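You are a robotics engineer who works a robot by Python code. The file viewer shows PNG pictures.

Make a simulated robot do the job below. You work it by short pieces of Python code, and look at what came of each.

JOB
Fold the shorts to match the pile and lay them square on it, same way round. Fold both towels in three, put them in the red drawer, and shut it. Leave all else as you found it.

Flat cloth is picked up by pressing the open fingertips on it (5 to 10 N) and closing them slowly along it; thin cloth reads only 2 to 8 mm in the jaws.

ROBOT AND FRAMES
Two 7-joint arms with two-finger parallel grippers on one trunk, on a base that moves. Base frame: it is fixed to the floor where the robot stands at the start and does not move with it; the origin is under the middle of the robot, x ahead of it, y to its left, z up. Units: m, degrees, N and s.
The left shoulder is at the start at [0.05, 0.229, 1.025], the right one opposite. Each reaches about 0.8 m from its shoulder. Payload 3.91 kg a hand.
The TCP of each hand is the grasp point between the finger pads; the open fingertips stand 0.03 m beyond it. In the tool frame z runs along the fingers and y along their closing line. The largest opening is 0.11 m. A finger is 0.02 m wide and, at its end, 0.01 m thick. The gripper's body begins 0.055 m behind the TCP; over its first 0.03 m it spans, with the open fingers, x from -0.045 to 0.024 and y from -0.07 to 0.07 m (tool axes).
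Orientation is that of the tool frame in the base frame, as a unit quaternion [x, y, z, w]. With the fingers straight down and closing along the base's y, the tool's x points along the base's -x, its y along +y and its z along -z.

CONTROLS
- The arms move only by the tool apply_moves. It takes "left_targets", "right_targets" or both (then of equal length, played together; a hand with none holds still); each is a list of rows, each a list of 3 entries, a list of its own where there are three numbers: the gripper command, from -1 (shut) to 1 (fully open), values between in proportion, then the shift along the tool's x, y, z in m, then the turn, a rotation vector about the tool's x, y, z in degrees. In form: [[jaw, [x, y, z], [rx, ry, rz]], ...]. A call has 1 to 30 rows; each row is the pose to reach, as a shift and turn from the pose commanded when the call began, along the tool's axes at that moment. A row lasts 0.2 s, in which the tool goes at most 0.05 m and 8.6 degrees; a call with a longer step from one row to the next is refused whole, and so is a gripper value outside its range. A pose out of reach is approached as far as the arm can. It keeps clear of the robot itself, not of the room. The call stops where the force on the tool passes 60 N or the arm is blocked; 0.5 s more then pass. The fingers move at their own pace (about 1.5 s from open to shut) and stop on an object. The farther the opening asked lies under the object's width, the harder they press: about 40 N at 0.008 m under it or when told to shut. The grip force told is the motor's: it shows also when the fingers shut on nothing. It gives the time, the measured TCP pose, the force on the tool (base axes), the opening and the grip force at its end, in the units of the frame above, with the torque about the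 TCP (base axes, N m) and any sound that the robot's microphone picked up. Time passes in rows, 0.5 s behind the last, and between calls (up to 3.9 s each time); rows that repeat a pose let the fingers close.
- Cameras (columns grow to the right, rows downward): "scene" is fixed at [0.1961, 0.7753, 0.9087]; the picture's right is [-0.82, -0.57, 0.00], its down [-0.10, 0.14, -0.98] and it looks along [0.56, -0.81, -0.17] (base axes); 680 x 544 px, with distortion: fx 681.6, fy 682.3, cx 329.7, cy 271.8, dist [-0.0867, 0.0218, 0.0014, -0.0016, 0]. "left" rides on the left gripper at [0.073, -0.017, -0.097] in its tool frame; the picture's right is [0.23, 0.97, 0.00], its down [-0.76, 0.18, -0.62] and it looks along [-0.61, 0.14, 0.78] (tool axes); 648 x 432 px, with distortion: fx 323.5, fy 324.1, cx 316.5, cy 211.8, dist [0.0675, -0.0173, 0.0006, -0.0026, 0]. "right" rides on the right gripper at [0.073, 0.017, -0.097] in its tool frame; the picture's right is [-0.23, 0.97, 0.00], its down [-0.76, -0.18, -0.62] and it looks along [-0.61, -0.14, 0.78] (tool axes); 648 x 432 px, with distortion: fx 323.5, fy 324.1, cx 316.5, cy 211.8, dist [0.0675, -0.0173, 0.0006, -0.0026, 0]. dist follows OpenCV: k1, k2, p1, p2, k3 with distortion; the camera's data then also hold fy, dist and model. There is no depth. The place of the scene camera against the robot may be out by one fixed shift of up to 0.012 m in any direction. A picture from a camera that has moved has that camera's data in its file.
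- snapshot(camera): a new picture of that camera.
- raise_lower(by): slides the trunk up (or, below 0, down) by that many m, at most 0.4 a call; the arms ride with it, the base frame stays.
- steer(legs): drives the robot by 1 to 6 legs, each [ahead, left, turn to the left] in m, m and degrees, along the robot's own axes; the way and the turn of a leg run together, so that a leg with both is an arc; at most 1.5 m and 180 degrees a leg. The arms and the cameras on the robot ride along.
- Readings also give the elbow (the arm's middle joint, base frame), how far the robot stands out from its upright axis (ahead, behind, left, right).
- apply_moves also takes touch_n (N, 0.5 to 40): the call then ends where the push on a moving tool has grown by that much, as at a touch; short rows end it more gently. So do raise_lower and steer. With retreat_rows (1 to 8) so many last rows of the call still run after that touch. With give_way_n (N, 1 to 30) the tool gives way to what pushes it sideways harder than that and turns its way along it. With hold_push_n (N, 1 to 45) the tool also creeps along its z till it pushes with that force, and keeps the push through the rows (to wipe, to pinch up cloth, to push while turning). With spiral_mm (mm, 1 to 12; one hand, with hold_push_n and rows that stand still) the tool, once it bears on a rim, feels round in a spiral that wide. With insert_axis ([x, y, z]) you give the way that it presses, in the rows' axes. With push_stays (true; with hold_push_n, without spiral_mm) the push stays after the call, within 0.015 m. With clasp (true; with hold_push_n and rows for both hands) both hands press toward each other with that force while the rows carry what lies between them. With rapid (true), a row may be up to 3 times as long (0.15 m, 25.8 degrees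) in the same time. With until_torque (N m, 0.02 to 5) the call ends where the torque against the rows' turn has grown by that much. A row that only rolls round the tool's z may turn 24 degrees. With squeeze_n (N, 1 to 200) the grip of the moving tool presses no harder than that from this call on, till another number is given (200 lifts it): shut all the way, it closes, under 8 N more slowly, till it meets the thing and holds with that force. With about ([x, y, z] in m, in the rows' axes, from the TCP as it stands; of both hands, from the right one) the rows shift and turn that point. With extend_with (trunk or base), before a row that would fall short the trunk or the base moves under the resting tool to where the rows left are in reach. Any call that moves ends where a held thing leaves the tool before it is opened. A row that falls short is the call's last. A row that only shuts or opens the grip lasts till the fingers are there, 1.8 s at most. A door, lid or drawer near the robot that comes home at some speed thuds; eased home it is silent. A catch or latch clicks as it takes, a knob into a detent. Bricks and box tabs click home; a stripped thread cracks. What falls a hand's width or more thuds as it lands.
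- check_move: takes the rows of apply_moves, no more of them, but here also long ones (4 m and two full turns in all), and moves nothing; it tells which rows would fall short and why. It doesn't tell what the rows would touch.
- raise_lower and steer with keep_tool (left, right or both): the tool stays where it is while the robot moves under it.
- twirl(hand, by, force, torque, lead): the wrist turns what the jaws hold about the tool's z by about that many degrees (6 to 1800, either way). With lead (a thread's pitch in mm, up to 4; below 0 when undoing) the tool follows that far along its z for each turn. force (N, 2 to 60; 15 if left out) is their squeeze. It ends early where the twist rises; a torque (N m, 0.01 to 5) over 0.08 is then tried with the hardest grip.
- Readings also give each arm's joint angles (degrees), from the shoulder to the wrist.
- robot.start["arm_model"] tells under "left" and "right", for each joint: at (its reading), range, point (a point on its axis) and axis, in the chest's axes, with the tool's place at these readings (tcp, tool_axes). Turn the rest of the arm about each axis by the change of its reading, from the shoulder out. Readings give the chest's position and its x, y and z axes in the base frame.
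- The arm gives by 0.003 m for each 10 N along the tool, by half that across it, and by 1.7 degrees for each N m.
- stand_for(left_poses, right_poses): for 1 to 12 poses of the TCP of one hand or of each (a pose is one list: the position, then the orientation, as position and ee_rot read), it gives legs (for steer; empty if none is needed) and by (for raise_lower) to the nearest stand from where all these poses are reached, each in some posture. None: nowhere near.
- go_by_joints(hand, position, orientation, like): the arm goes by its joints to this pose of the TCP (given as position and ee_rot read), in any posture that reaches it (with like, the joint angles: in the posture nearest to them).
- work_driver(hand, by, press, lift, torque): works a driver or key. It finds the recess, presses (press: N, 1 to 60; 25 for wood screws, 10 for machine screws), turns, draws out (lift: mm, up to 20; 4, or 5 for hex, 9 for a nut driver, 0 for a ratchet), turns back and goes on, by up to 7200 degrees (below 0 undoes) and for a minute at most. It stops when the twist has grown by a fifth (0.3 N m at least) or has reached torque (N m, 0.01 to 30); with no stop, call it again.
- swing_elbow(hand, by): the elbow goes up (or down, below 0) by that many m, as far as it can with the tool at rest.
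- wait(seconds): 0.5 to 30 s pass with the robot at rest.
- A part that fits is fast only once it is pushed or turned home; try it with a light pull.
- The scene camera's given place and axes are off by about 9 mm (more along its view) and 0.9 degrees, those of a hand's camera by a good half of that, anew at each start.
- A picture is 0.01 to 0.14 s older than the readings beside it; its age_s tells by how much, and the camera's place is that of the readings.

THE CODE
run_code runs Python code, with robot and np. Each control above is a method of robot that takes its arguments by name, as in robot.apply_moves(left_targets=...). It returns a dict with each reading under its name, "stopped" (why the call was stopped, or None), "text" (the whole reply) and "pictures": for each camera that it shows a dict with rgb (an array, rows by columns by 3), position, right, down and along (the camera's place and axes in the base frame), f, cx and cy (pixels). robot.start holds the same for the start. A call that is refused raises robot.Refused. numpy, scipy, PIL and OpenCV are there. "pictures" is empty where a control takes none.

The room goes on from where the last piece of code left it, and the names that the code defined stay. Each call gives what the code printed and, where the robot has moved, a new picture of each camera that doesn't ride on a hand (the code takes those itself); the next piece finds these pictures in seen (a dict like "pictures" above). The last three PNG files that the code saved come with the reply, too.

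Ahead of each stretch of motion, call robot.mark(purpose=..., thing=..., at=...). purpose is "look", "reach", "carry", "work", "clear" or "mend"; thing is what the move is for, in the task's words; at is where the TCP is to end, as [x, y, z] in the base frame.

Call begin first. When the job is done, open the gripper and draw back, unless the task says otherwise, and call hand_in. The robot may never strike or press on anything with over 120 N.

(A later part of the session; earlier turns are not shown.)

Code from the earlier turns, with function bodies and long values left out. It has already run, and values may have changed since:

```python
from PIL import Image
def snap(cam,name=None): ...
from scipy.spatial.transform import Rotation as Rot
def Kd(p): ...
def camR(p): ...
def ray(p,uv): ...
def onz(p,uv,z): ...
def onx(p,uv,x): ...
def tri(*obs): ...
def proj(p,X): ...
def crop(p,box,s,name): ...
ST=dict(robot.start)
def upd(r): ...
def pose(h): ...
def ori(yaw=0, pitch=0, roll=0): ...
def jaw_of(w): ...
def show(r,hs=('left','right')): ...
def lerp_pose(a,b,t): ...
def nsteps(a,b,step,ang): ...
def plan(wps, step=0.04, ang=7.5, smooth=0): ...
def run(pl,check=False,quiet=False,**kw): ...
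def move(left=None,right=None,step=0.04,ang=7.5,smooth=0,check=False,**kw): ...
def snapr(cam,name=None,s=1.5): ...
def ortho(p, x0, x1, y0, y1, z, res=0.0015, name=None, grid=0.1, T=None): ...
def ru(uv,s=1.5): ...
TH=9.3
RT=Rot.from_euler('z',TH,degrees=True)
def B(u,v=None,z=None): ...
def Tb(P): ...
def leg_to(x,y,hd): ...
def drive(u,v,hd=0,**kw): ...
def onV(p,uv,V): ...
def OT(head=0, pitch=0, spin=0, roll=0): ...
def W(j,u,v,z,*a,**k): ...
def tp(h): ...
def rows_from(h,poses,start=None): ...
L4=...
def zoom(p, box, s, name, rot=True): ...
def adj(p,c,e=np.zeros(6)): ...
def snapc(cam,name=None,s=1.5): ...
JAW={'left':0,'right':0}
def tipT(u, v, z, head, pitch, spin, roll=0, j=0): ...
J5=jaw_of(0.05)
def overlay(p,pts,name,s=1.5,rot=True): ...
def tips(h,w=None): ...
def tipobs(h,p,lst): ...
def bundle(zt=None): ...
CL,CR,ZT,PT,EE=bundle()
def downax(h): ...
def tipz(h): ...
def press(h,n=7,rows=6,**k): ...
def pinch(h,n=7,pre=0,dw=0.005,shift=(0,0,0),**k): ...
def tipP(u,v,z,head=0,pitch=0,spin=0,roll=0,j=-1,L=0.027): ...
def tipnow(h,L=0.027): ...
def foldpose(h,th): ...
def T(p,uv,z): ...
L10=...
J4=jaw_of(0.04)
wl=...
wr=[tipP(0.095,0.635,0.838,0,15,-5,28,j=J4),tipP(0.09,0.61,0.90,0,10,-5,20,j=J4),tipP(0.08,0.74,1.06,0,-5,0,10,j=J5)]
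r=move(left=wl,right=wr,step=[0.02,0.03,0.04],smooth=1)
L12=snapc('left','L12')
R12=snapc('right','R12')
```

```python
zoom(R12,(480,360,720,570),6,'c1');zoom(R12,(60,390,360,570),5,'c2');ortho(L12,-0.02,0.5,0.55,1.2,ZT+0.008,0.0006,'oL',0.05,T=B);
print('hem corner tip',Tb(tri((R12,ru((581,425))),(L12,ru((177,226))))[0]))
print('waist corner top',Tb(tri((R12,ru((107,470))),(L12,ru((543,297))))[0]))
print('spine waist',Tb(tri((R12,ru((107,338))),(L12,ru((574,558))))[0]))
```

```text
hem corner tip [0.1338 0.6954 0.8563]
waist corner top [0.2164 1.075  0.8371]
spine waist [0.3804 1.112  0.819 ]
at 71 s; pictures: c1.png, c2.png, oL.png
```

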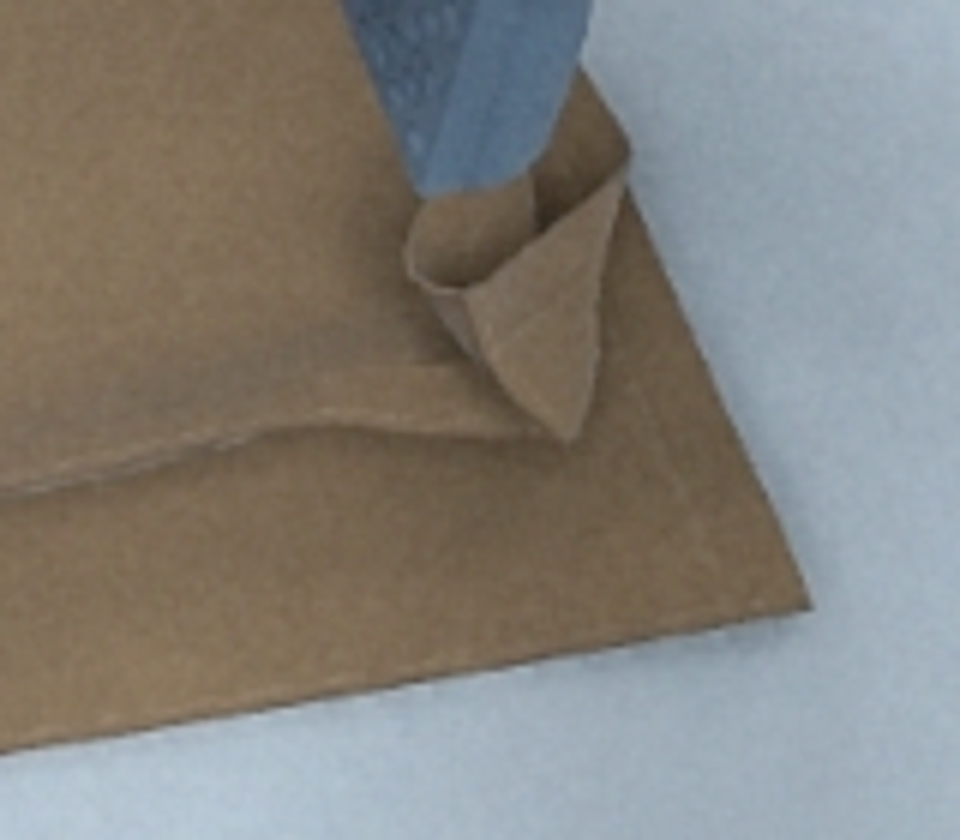

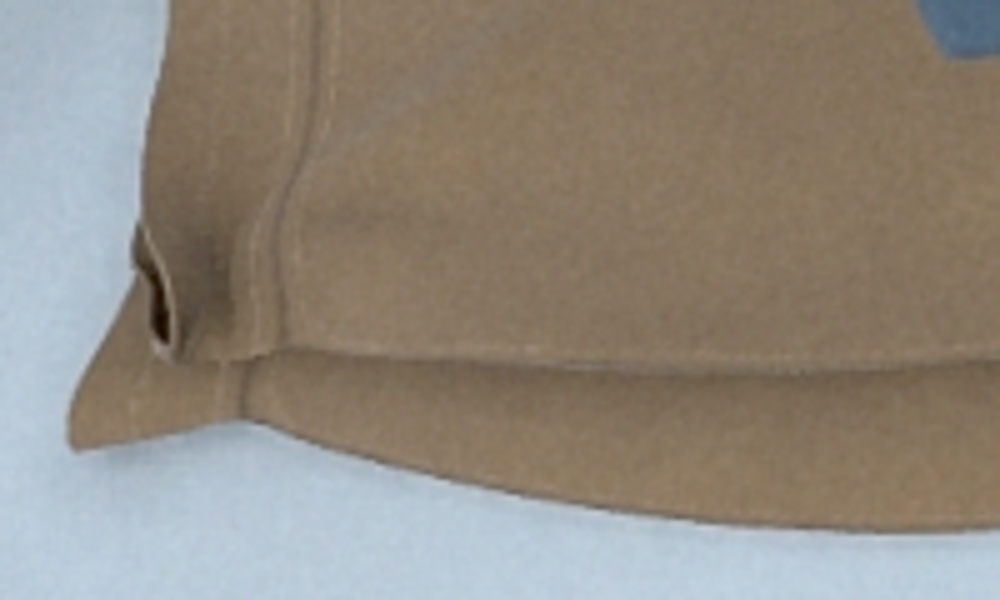

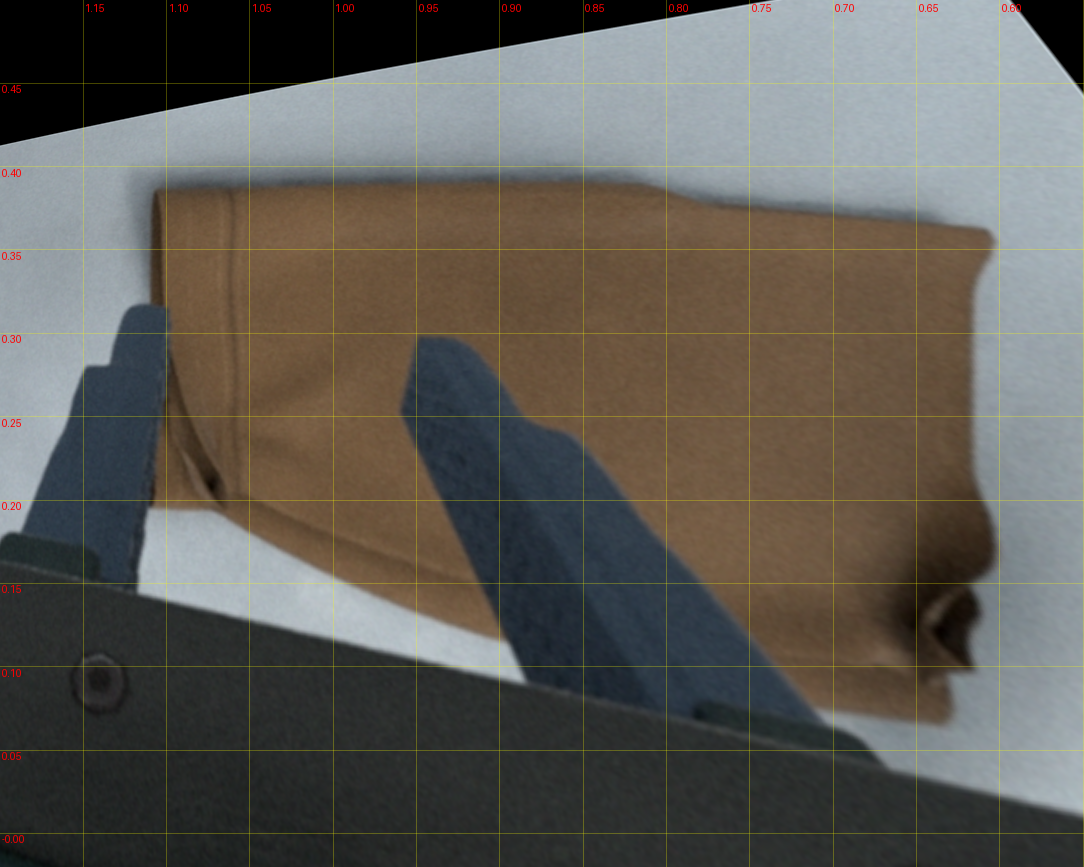

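```python
robot.mark(purpose='work',thing='shorts: smooth the two curled corners',at=list(B(0.06,0.615,0.84)))
J1=jaw_of(0.014)
def tipQ(u,v,z,*a,**k): return tipP(u,v,z,*a,L=0.03,**k)
wr=[tipQ(0.17,0.76,0.88,20,12,0,10,j=J1),tipQ(0.172,0.745,0.817,20,12,0,10,j=J1),tipQ(0.125,0.685,0.816,20,12,0,10,j=J1),tipQ(0.065,0.615,0.813,20,12,0,10,j=J1),tipQ(0.04,0.62,0.90,15,5,0,10,j=J1)]
wl=[tipQ(0.26,1.03,0.89,0,10,-170,-15,j=J1),tipQ(0.245,1.035,0.823,0,10,-170,-15,j=J1),tipQ(0.225,1.075,0.822,0,10,-170,-15,j=J1),tipQ(0.205,1.135,0.819,0,10,-170,-15,j=J1),tipQ(0.26,1.14,0.92,0,15,-175,-10,j=J1)]
r=move(left=wl,right=wr,step=[0.045,0.025,0.018,0.018,0.04],check=True)
if 'every row' in r['text']:
    r=move(left=wl,right=wr,step=[0.045,0.025,0.018,0.018,0.04])
    L13=snapc('left','L13');R13=snapc('right','R13')
```

```text
22 rows: every row is in reach
t 75.8 stopped: None
left [0.7073 1.1367 0.9497] ypr [-165.6  -14.3   11.3] F [-0.2, 0.2, -0.5] open 0.0135 grip 0.0 elb [0.383, 1.2829, 1.0829] q [96.9, 46.6, -86.6, 83.5, 92.6, -80.9, -139.0]
right [0.5814 0.577  0.9293] ypr [24.   5.1  9.7] F [0.1, -0.4, 0.6] open 0.0138 grip 0.1 elb [0.401, 0.3049, 1.0601] q [91.7, 77.4, -79.1, 124.3, -77.2, 90.6, -147.2]
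base [0.1782, 0.8034, 9.4] chest [0.1815, 0.8036, 1.0541]
  > left joints allow a turn about the tool's z of: [30.0, -310.0]
  > right joints allow a turn about the tool's z of: [320.0, -20.0]
  > stops so far: 1
at 76 s; pictures: scene, L13.png, R13.png
```

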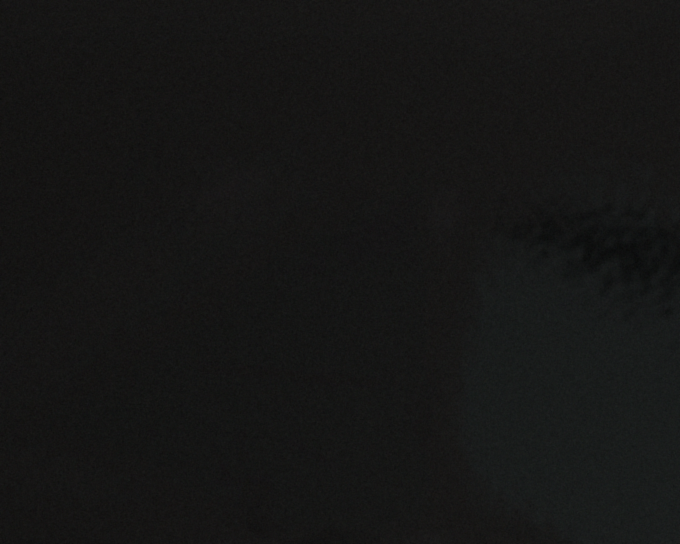

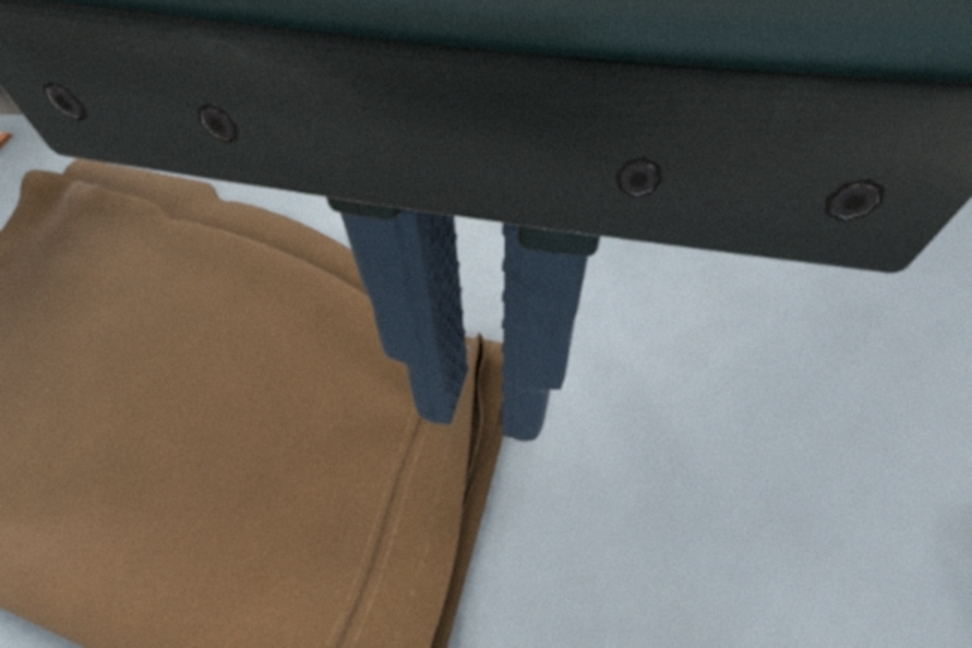

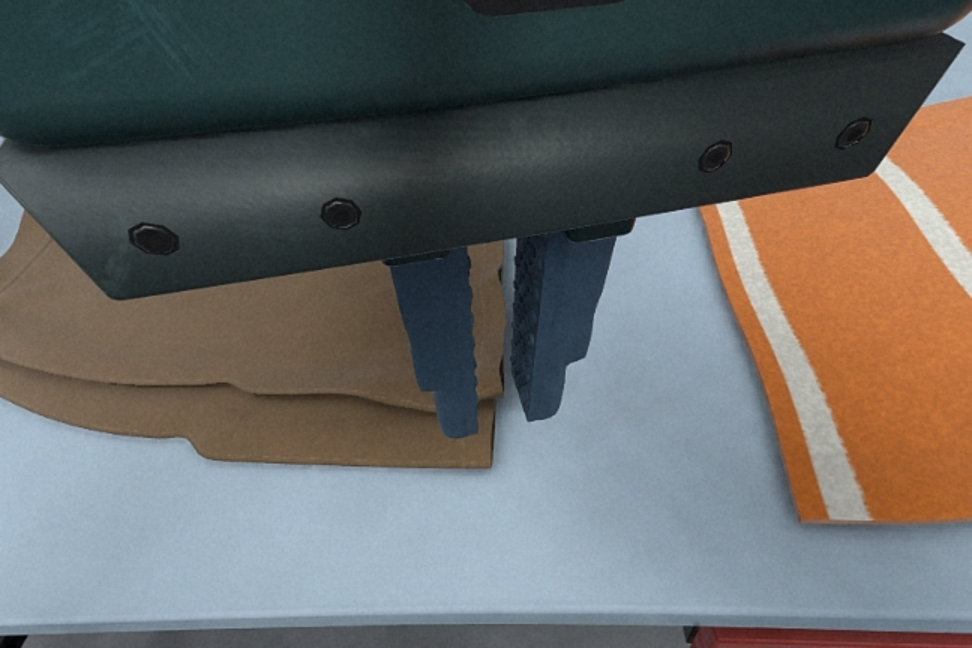

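```python
L4c=adj(L4,CL,EE['L4'])
for n,uv,z in [('hem/top',(393,442),0.82),('upper hem corner',(372,527),0.82),('lower leg corner',(349,548),0.815),('lower leg edge',(190,513),0.815),('pnl',(160,483),0.825),('pnr',(466,433),0.825),('pfr',(494,293),0.825)]:
    print(n,T(L4c,uv,z))
def rel(w,bu,bv,hd,chest):
    # the pose as it would lie, relative to the robot, if the robot stood at (bu,bv,hd,chest)
    x,y,h=ST['robot x, y, heading'];Rd=Rot.from_euler('z',h-(TH+hd),degrees=True)
    p=Rd.apply(np.array(w[1])-B(bu,bv,chest))+np.array([x,y,ST['chest position'][2]])
    return (w[0],p,Rd*w[2])
def chk(wl,wr,stands):
    a={}
    if wl: a['left_targets']=rows_from('left',[rel(w,*s) for w,s in zip(wl,stands)])
    if wr: a['right_targets']=rows_from('right',[rel(w,*s) for w,s in zip(wr,stands)])
    print(robot.check_move(**a)['text'])
sA=(-0.21,0.95,35,1.055);sB=(-0.22,1.28,35,1.2)
wl=[tipQ(0.14,1.3,0.95,0,20,-70,0),tipQ(0.21,1.08,0.88,0,20,0,-5),tipQ(0.222,1.07,0.805,0,20,0,-5),tipQ(0.26,1.12,1.0,4.5,20,0,0),tipQ(0.245,1.5,1.15,4.5,20,0,10),tipQ(0.232,1.60,1.04,4.5,20,0,20),tipQ(0.25,1.40,0.85,4.5,20,0,45)]
wr=[tipQ(0.3,0.95,0.95,0,0,-70,0),tipQ(0.365,1.08,0.88,0,0,-180,-5),tipQ(0.365,1.07,0.805,0,0,-180,-5),tipQ(0.403,1.13,1.0,4.5,0,-180,0),tipQ(0.388,1.51,1.15,4.5,0,-180,10),tipQ(0.375,1.61,1.04,4.5,0,-180,20),tipQ(0.393,1.41,0.85,4.5,0,-180,45)]
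chk(wl,wr,[sA]*4+[sB]*3)
```

```text
hem/top [0.2056 1.4002 0.82  ]
upper hem corner [0.1263 1.3897 0.82  ]
lower leg corner [0.1073 1.404  0.815 ]
lower leg edge [0.1059 1.5546 0.815 ]
pnl [0.1222 1.5904 0.825 ]
pnr [0.2279 1.3315 0.825 ]
pfr [0.4174 1.3465 0.825 ]
left hand would fall short: row 7 (row 7: joint 2 at its end (1 is at the shoulder); short by 0.08 m and 8.0 degrees; no clear posture reaches the last pose from here; it does with the base 0.0 m ahead and -0.1 to the left; it does with the tool turned by [-26.0, 10.0, -10.0] degrees about the base axes; with extend_with the robot looks for a place from which the rows are in reach)
at 76 s; pictures: scene
```

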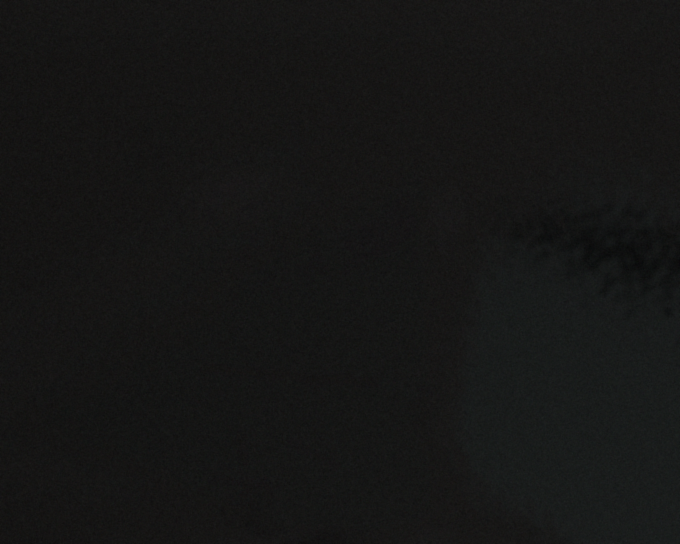

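```python
for sA,sB in [((-0.21,0.95,30,1.055),(-0.21,1.18,30,1.2)),((-0.21,0.95,30,1.055),(-0.21,1.2,30,1.15)),((-0.21,0.92,35,1.055),(-0.21,1.16,35,1.15))]:
    wl=[tipQ(0.14,1.3,0.95,0,20,-70,0),tipQ(0.21,1.08,0.88,0,20,0,-5),tipQ(0.222,1.07,0.805,0,20,0,-5),tipQ(0.26,1.16,1.0,4.5,20,0,0),tipQ(0.245,1.5,1.15,4.5,20,0,20),tipQ(0.232,1.60,1.04,4.5,20,0,30),tipQ(0.25,1.40,0.85,4.5,20,0,40)]
    wr=[tipQ(0.3,0.95,0.95,0,0,-70,0),tipQ(0.365,1.08,0.88,0,0,-180,-5),tipQ(0.365,1.07,0.805,0,0,-180,-5),tipQ(0.403,1.17,1.0,4.5,0,-180,0),tipQ(0.388,1.51,1.15,4.5,0,-180,25),tipQ(0.375,1.61,1.04,4.5,0,-180,35),tipQ(0.393,1.41,0.85,4.5,0,-180,40)]
    print(sA,sB);chk(wl,wr,[sA]*4+[sB]*3)
```

```text
(-0.21, 0.95, 30, 1.055) (-0.21, 1.18, 30, 1.2)
right hand would fall short: row 4, 5, 6, 7 (row 4: the arm is stretched; short by 0.017 m and 0.0 degrees; another posture of the arm reaches the last pose; with extend_with the robot looks for a place from which the rows are in reach)
(-0.21, 0.95, 30, 1.055) (-0.21, 1.2, 30, 1.15)
right hand would fall short: row 4, 5, 6 (row 4: the arm is stretched; short by 0.017 m and 0.0 degrees; another posture of the arm reaches the last pose; with extend_with the robot looks for a place from which the rows are in reach)
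(-0.21, 0.92, 35, 1.055) (-0.21, 1.16, 35, 1.15)
right hand would fall short: row 4, 5, 6, 7 (row 4: the arm is stretched; short by 0.016 m and 0.0 degrees; another posture of the arm reaches the last pose; with extend_with the robot looks for a place from which the rows are in reach)
at 76 s; pictures: scene
```

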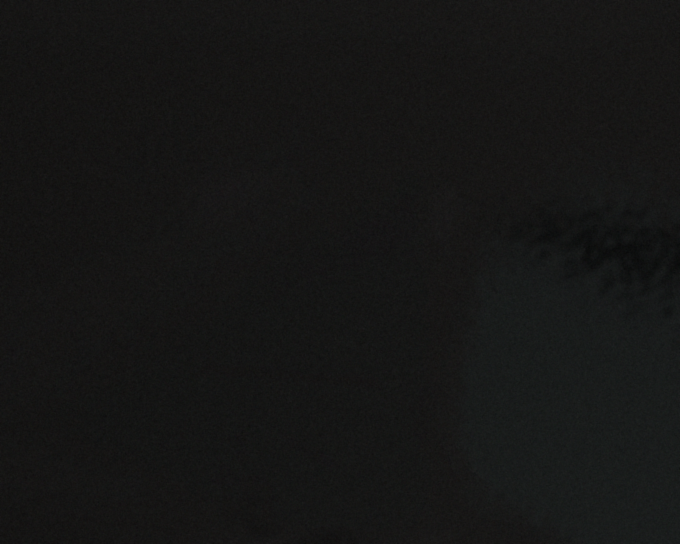

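```python
for sA,sB in [((-0.21,0.95,28,1.055),(-0.21,1.24,28,1.15)),((-0.21,0.95,32,1.055),(-0.21,1.22,32,1.15))]:
    wl=[tipQ(0.14,1.3,0.95,0,20,-70,0),tipQ(0.21,1.08,0.88,0,20,0,-5),tipQ(0.222,1.07,0.805,0,20,0,-5),tipQ(0.255,1.12,1.0,4.5,20,0,5),tipQ(0.245,1.5,1.15,4.5,20,0,20),tipQ(0.232,1.60,1.04,4.5,20,0,30),tipQ(0.25,1.40,0.85,4.5,20,0,35)]
    wr=[tipQ(0.3,0.95,0.95,0,0,-70,0),tipQ(0.365,1.08,0.88,0,8,-180,-5),tipQ(0.365,1.07,0.805,0,8,-180,-5),tipQ(0.398,1.13,1.0,4.5,12,-180,5),tipQ(0.388,1.51,1.15,4.5,12,-180,25),tipQ(0.375,1.61,1.04,4.5,12,-180,35),tipQ(0.393,1.41,0.85,4.5,12,-180,40)]
    print(sA,sB);chk(wl,wr,[sA]*4+[sB]*3)
```

```text
(-0.21, 0.95, 28, 1.055) (-0.21, 1.24, 28, 1.15)
every row is in reach
(-0.21, 0.95, 32, 1.055) (-0.21, 1.22, 32, 1.15)
every row is in reach
at 76 s; pictures: scene
```

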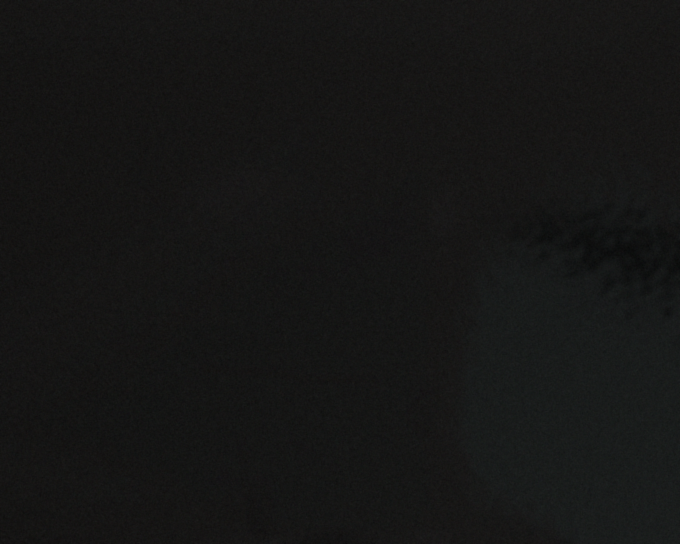

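```python
robot.mark(purpose='reach',thing='shorts, waistband',at=list(B(0.365,1.075,0.90)))
r=drive(-0.21,0.95,30)
L14=snapc('left','L14');R14=snapc('right','R14')
print(tipnow('left'),tipnow('right'))
J6=jaw_of(0.06)
wl=[tipQ(0.17,1.25,0.94,0,18,-70,-8,j=jaw_of(0.04)),tipQ(0.21,1.075,0.875,0,20,0,-5,j=J6)]
wr=[tipQ(0.31,0.98,0.94,0,6,-65,3,j=jaw_of(0.04)),tipQ(0.365,1.075,0.875,0,8,-180,-5,j=J6)]
r=move(left=wl,right=wr,ang=8.4,check=True)
```

```text
t 77.9 stopped: None
left [0.5728 1.4196 0.9486] ypr [-135.5  -14.2   11.2] F [-0.3, 0.3, -0.4] open 0.0135 grip 0.1 elb [0.219, 1.3829, 1.082] q [96.8, 46.6, -86.6, 83.4, 92.6, -80.7, -139.0]
right [0.7442 0.8719 0.9292] ypr [54.2  5.1  9.7] F [0.3, 0.0, 0.8] open 0.0138 grip 0.1 elb [0.724, 0.5459, 1.06] q [91.7, 77.4, -79.1, 124.3, -77.2, 90.6, -147.2]
base [0.2841, 0.8653, 39.2] chest [0.2843, 0.868, 1.0542]
  > stops so far: 1
base in table frame [-0.2087  0.9465  0.    ]
[0.1741 1.4463 0.9229] [0.2449 0.8835 0.9027]
28 rows: every row is in reach
at 78 s; pictures: scene, L14.png, R14.png
```

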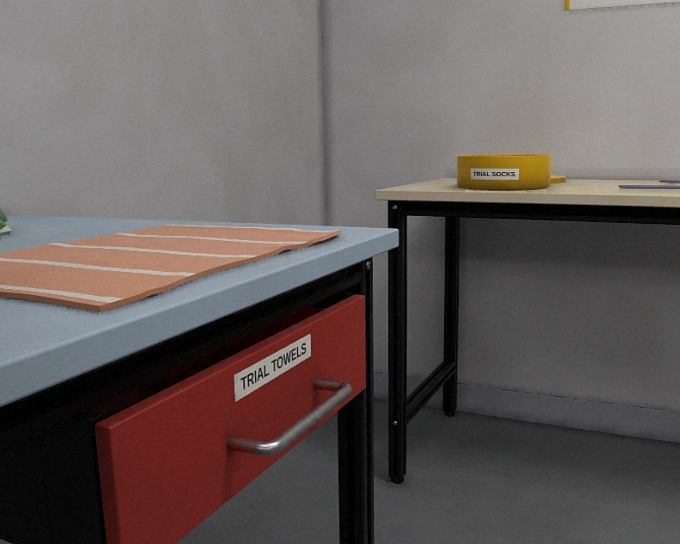

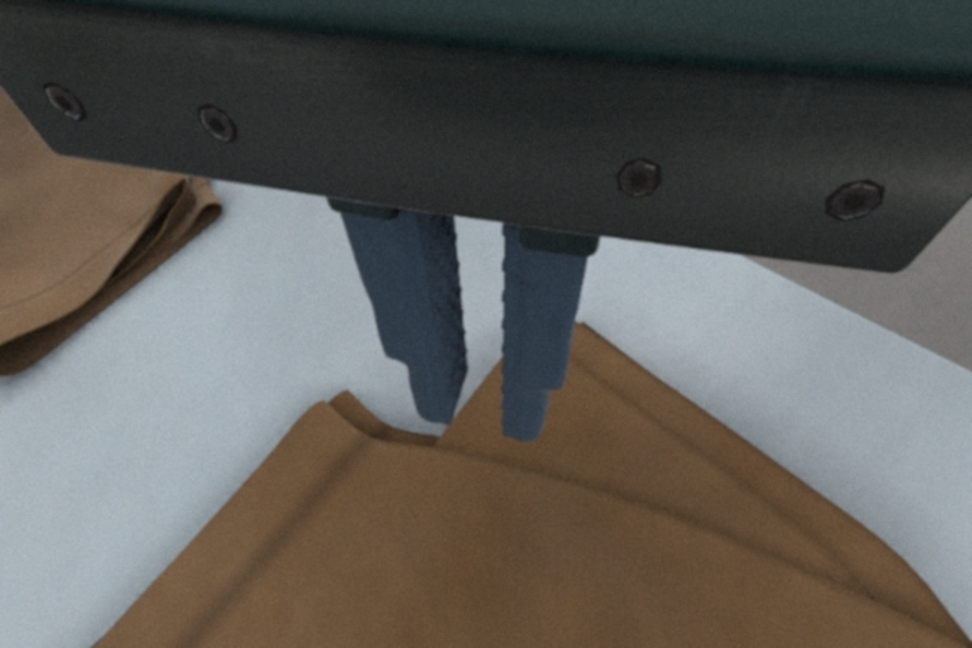

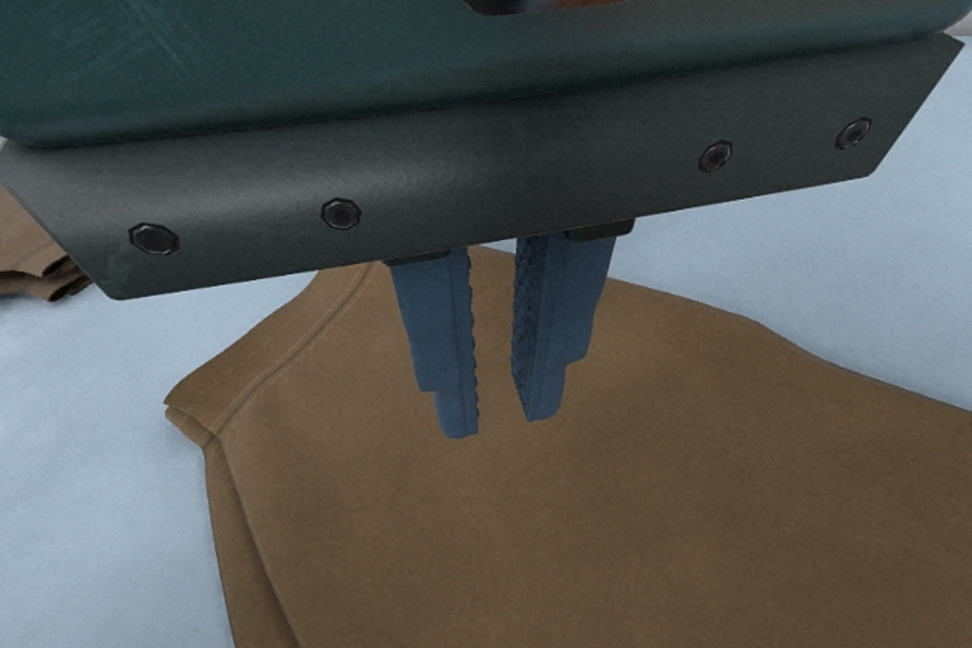

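```python
r=move(left=wl,right=wr,ang=8.4)
L15=snapc('left');R15=snapc('right')
ortho(L15,0.15,0.45,0.98,1.18,ZT+0.010,0.0004,'oL',0.02,T=B);ortho(R15,0.15,0.45,0.98,1.18,ZT+0.010,0.0004,'oR',0.02,T=B)
a=Image.open('oL.png');b=Image.open('oR.png');c=Image.new('RGB',(a.width*2,a.height));c.paste(a,(0,0));c.paste(b,(a.width,0));c.save('c1.png')
import os;os.remove('oL.png');os.remove('oR.png')
print('near corner top',Tb(tri((L14,ru((186,177))),(R14,ru((165,402))))[0]),'bottom',Tb(tri((L14,ru((221,208))),(R14,ru((165,415))))[0]))
```

```text
t 83.9 stopped: None
left [0.6662 1.0608 0.9033] ypr [ 9.2 20.  -4.8] F [-0.3, 0.1, -0.5] open 0.0603 grip 0.0 elb [0.401, 1.291, 1.0881] q [96.3, 8.3, -91.6, 100.0, 80.4, -74.7, 63.1]
right [0.8253 1.0871 0.9043] ypr [-170.9   -7.9    5. ] F [0.1, 0.0, -0.3] open 0.0588 grip 0.0 elb [0.7689, 0.8001, 1.0729] q [93.7, 28.4, -89.1, 77.3, -96.1, 96.7, 78.9]
base [0.2844, 0.8655, 39.2] chest [0.2846, 0.8677, 1.0549]
  > left joints allow a turn about the tool's z of: [230.0, -110.0]
  > right joints allow a turn about the tool's z of: [90.0, -250.0]
  > stops so far: 1
near corner top [0.1991 1.0908 0.8292] bottom [0.1964 1.1125 0.8068]
at 84 s; pictures: scene, left.png, right.png, c1.png
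```

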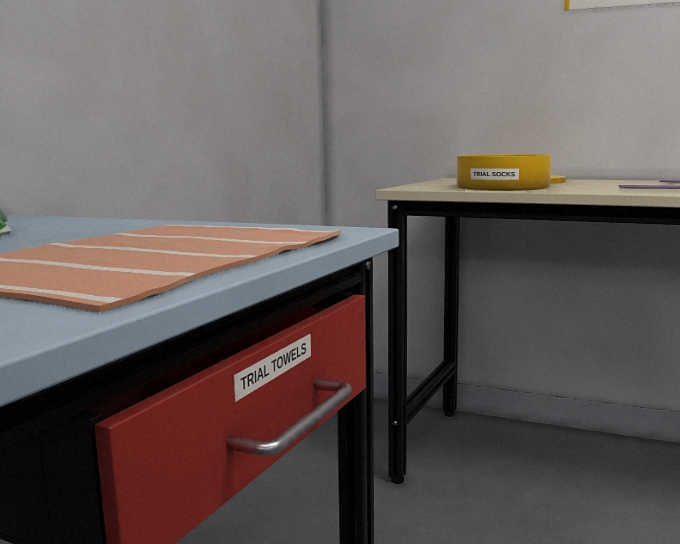

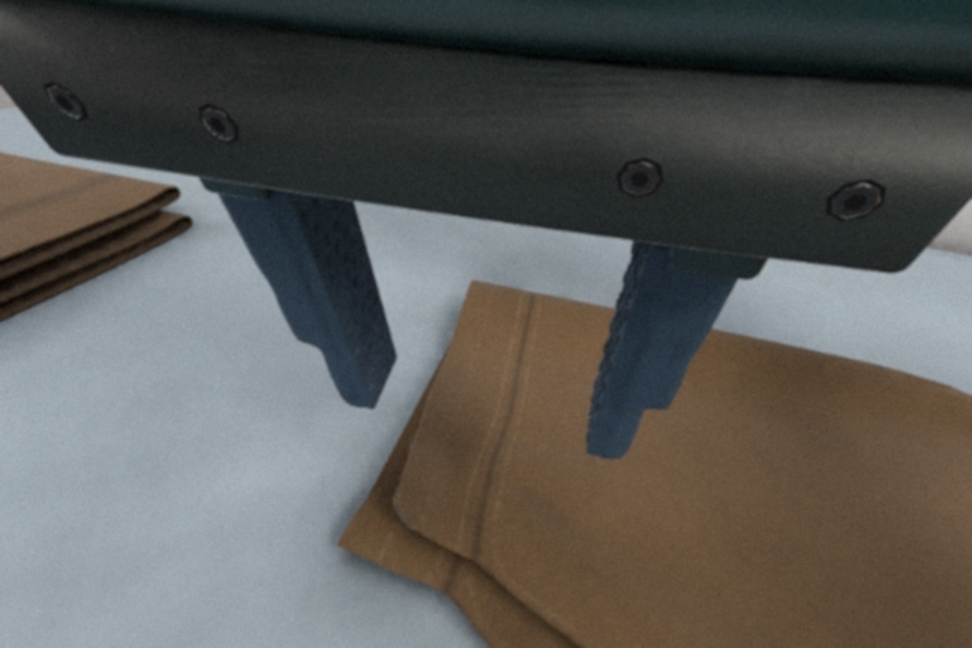

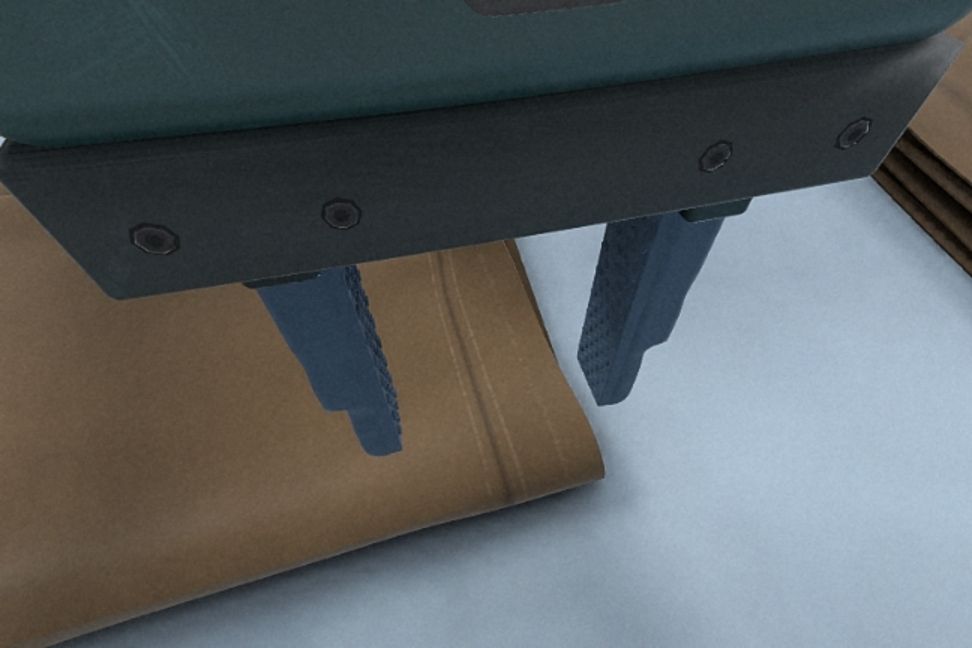

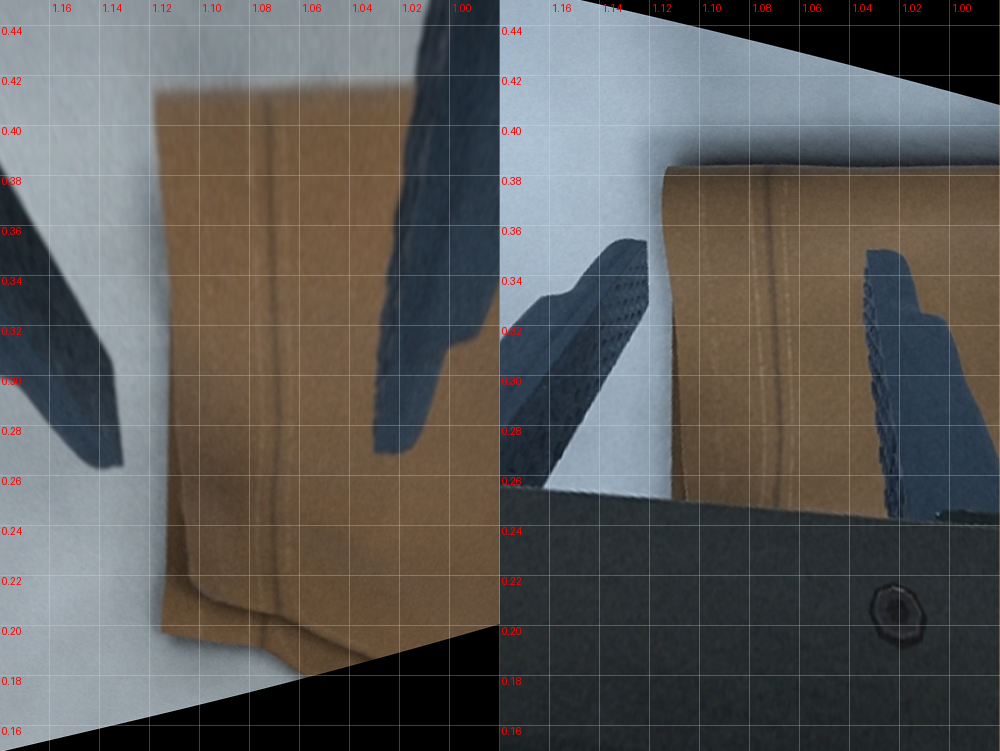

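```python
r=move(left=[tipQ(0.222,1.071,0.822,0,20,0,-3,j=J6)],right=[tipQ(0.36,1.070,0.822,0,8,-180,-3,j=J6)],step=0.02)
still=lambda h,n:[[JAW[h],[0,0,0],[0,0,0]]]*n
r=upd(robot.apply_moves(left_targets=still('left',8),right_targets=still('right',8),hold_push_n=8));show(r)
print(tipnow('left',0.03),tipnow('right',0.03),tipz('left'),tipz('right'))
L16=snapc('left');R16=snapc('right')
```

```text
t 84.9 stopped: None
left [0.6788 1.0578 0.8498] ypr [ 9.1 20.1 -3.1] F [-0.4, 0.1, -0.4] open 0.0603 grip 0.3 elb [0.413, 1.2792, 1.0651] q [92.6, 5.1, -97.2, 96.5, 75.0, -70.8, 64.3]
right [0.8207 1.0802 0.852 ] ypr [-170.6   -8.3    2.6] F [-0.1, 0.3, 0.2] open 0.0588 grip 0.0 elb [0.773, 0.7851, 1.047] q [88.6, 31.4, -90.4, 82.1, -99.6, 90.1, 81.0]
base [0.2844, 0.8655, 39.2] chest [0.2844, 0.8677, 1.0537]
  > left joints allow a turn about the tool's z of: [240.0, -150.0]
  > right joints allow a turn about the tool's z of: [90.0, -250.0]
  > stops so far: 1
t 86.7 stopped: None
left [0.6838 1.0574 0.8386] ypr [ 9.1 20.3 -2.7] F [-1.3, 0.4, 6.4] open 0.0603 grip 0.5 elb [0.4172, 1.2761, 1.0581] q [91.3, 4.2, -98.1, 94.9, 73.6, -70.0, 64.0]
right [0.8236 1.0793 0.8322] ypr [-170.5   -8.3    2.4] F [-1.7, -1.1, 7.7] open 0.0585 grip 0.1 elb [0.7719, 0.784, 1.0369] q [86.6, 31.5, -91.1, 81.3, -101.0, 87.7, 80.4]
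base [0.2843, 0.8655, 39.2] chest [0.2835, 0.8674, 1.0536]
  > left joints allow a turn about the tool's z of: [240.0, -150.0]
  > right joints allow a turn about the tool's z of: [90.0, -250.0]
  > stops so far: 1
[0.2272 1.07   0.8105] [0.3626 1.0692 0.8025] 0.8057007988014976 0.7998730494312696
at 87 s; pictures: scene, left.png, right.png
```

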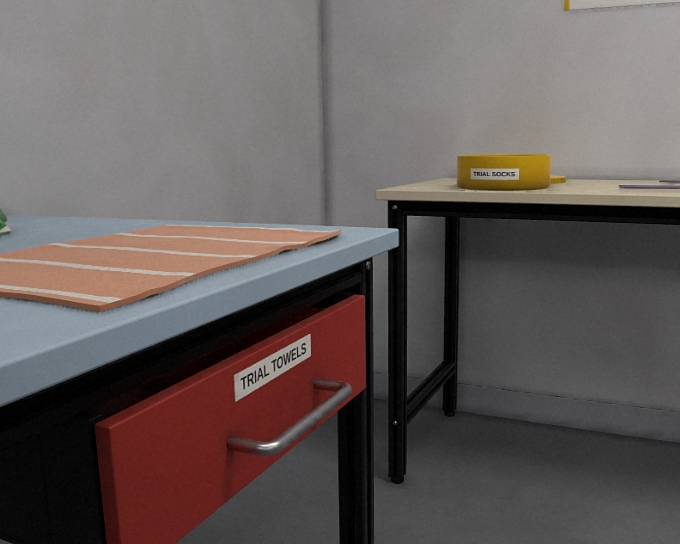

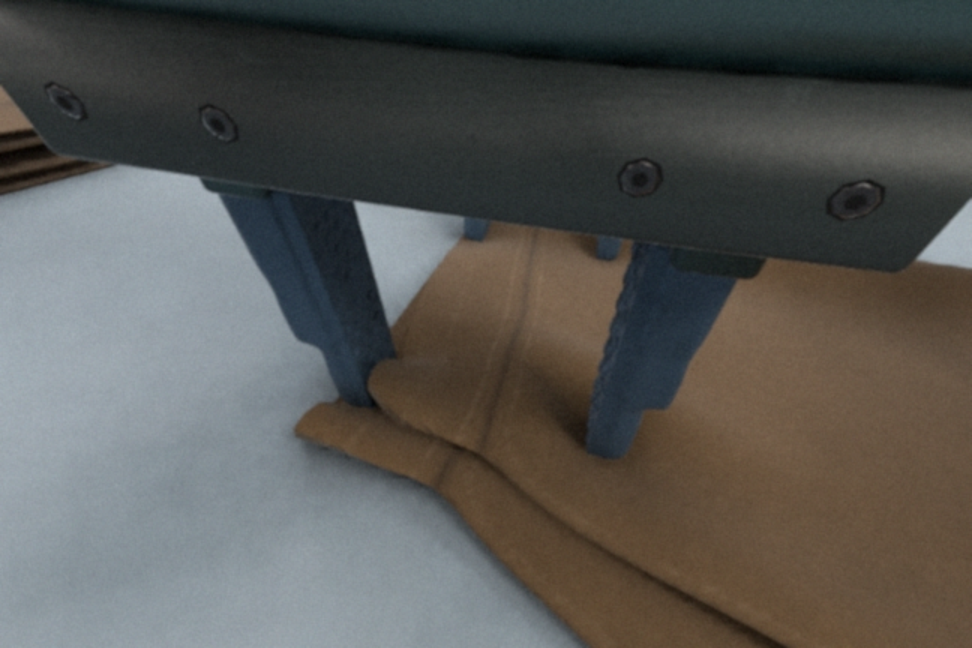

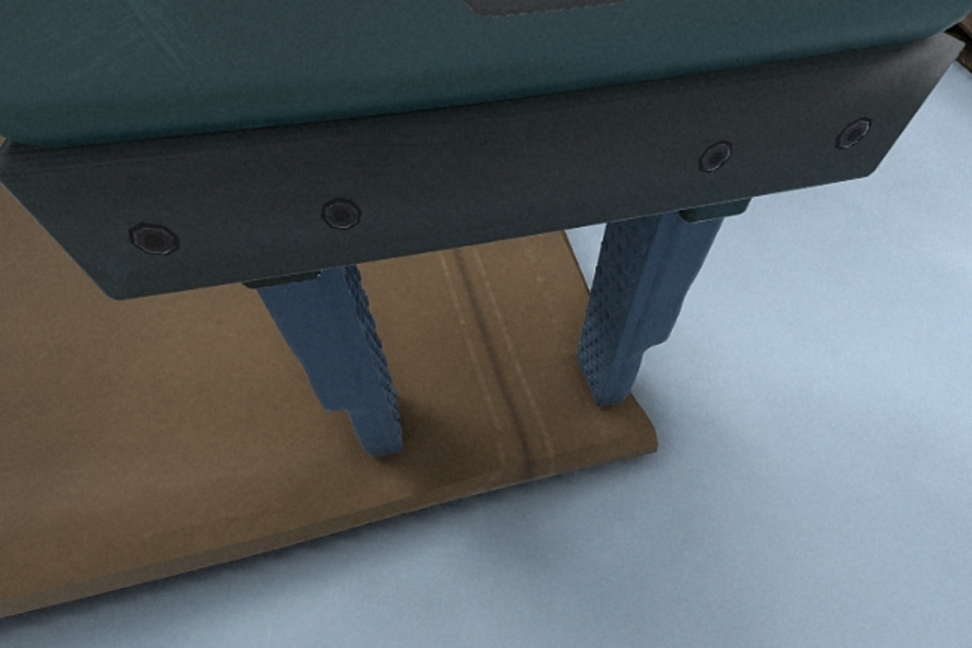

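```python
def pinch2(n=8,dw=0.005,wend=0.016,hands=('left','right'),shift={}):
    w=(JAW[hands[0]]+1)/2*0.11;ws=list(np.arange(w-dw,wend,-dw));a={}
    for h in hands:
        s=pose(h)[1].inv().apply(RT.apply(shift.get(h,(0,0,0))))
        a[h+'_targets']=still(h,1)+[[jaw_of(x),[float(q) for q in s*(w-x)/(w-0.007)],[0,0,0]] for x in ws]+[[-1,[float(q) for q in s],[0,0,0]]]*3
    r=upd(robot.apply_moves(**a,hold_push_n=n));show(r,hands)
    for h in hands: JAW[h]=-1;print(h,tipnow(h,0.03),tipz(h))
    return r
r=pinch2()
L16=snapc('left');R16=snapc('right')
```

```text
t 90.4 stopped: None
left [0.6853 1.0556 0.8386] ypr [ 9.2 20.8 -3.3] F [2.3, -1.8, 9.7] open 0.0075 grip 38.4 elb [0.417, 1.2759, 1.056] q [91.0, 4.2, -97.9, 95.0, 73.0, -69.5, 64.3]
right [0.8237 1.0794 0.8336] ypr [-170.4   -8.4    2.6] F [-0.4, -0.2, 8.6] open 0.0088 grip 30.8 elb [0.7723, 0.784, 1.0381] q [86.7, 31.4, -91.0, 81.4, -101.0, 88.0, 80.4]
base [0.2844, 0.8655, 39.2] chest [0.2836, 0.8673, 1.0535]
  > left joints allow a turn about the tool's z of: [240.0, -150.0]
  > right joints allow a turn about the tool's z of: [90.0, -250.0]
  > stops so far: 1
left [0.2286 1.0677 0.8106] 0.8068474009103319
right [0.3628 1.0692 0.804 ] 0.8022948613938465
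at 90 s; pictures: scene, left.png, right.png
```

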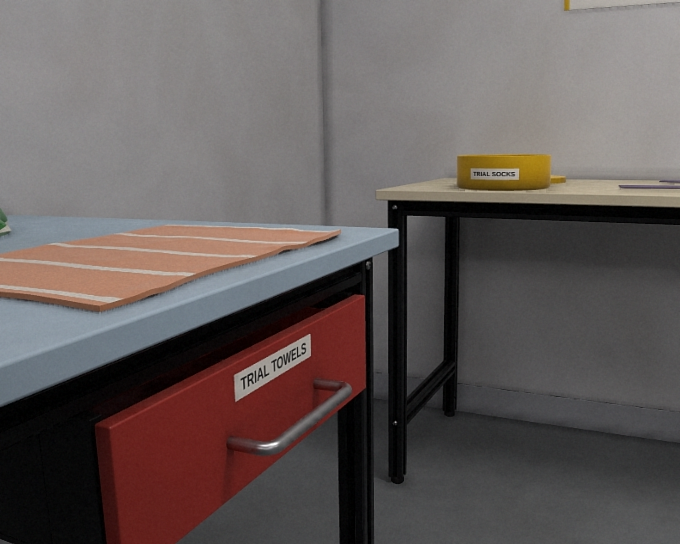

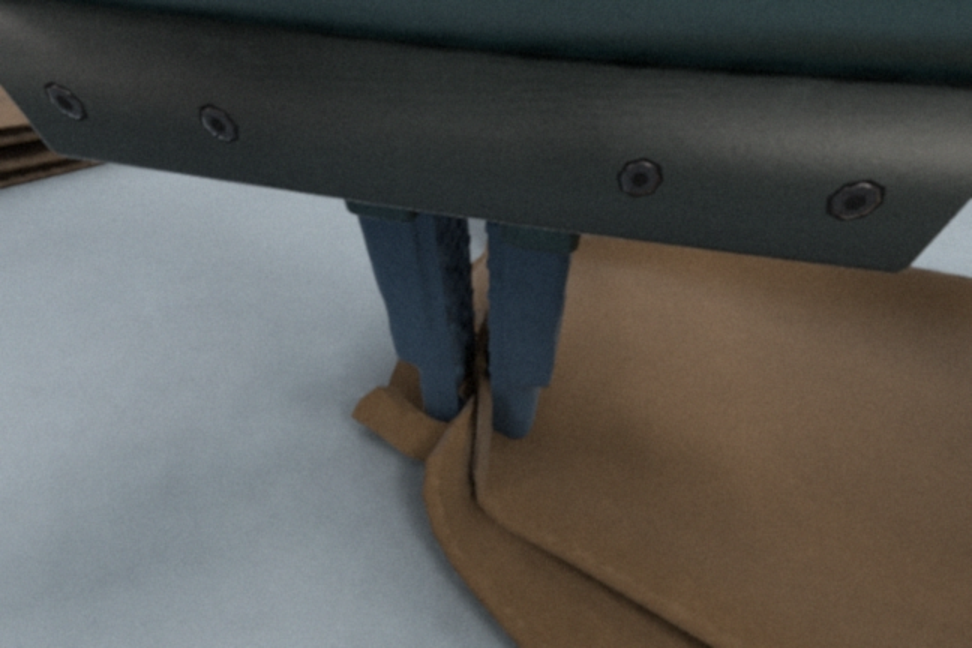

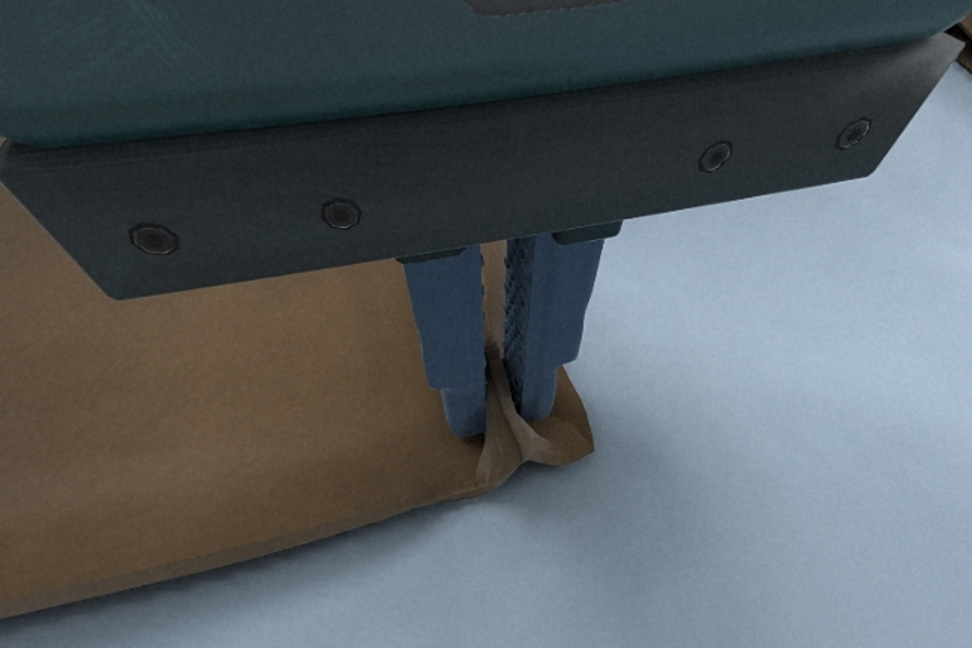

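```python
robot.mark(purpose='carry',thing='shorts to the pile',at=list(B(0.375,1.61,1.07)))
r=move(left=[tipQ(0.235,1.075,0.84,0.5,20,0,-3),tipQ(0.245,1.09,0.90,1.5,20,0,0)],right=[tipQ(0.369,1.077,0.835,0.5,9,-180,-3),tipQ(0.379,1.093,0.895,1.5,10,-180,0)],step=[0.012,0.02])
L17=snapc('left');R17=snapc('right')
```

```text
t 92.4 stopped: None
left [0.699  1.0801 0.9225] ypr [11.  19.3 -0.1] F [0.1, -0.4, -1.0] open 0.0073 grip 37.2 elb [0.415, 1.2711, 1.104] q [99.4, 3.8, -91.7, 89.4, 82.9, -78.6, 58.8]
right [0.8363 1.1045 0.9203] ypr [-169.5   -9.6    0.5] F [-0.3, -0.3, -0.5] open 0.0086 grip 30.1 elb [0.7672, 0.8039, 1.0759] q [94.3, 27.7, -86.9, 74.8, -97.2, 94.1, 75.4]
base [0.2844, 0.8655, 39.2] chest [0.2846, 0.8677, 1.0538]
  > left joints allow a turn about the tool's z of: [230.0, -110.0]
  > right joints allow a turn about the tool's z of: [100.0, -240.0]
  > stops so far: 1
at 93 s; pictures: scene, left.png, right.png
```

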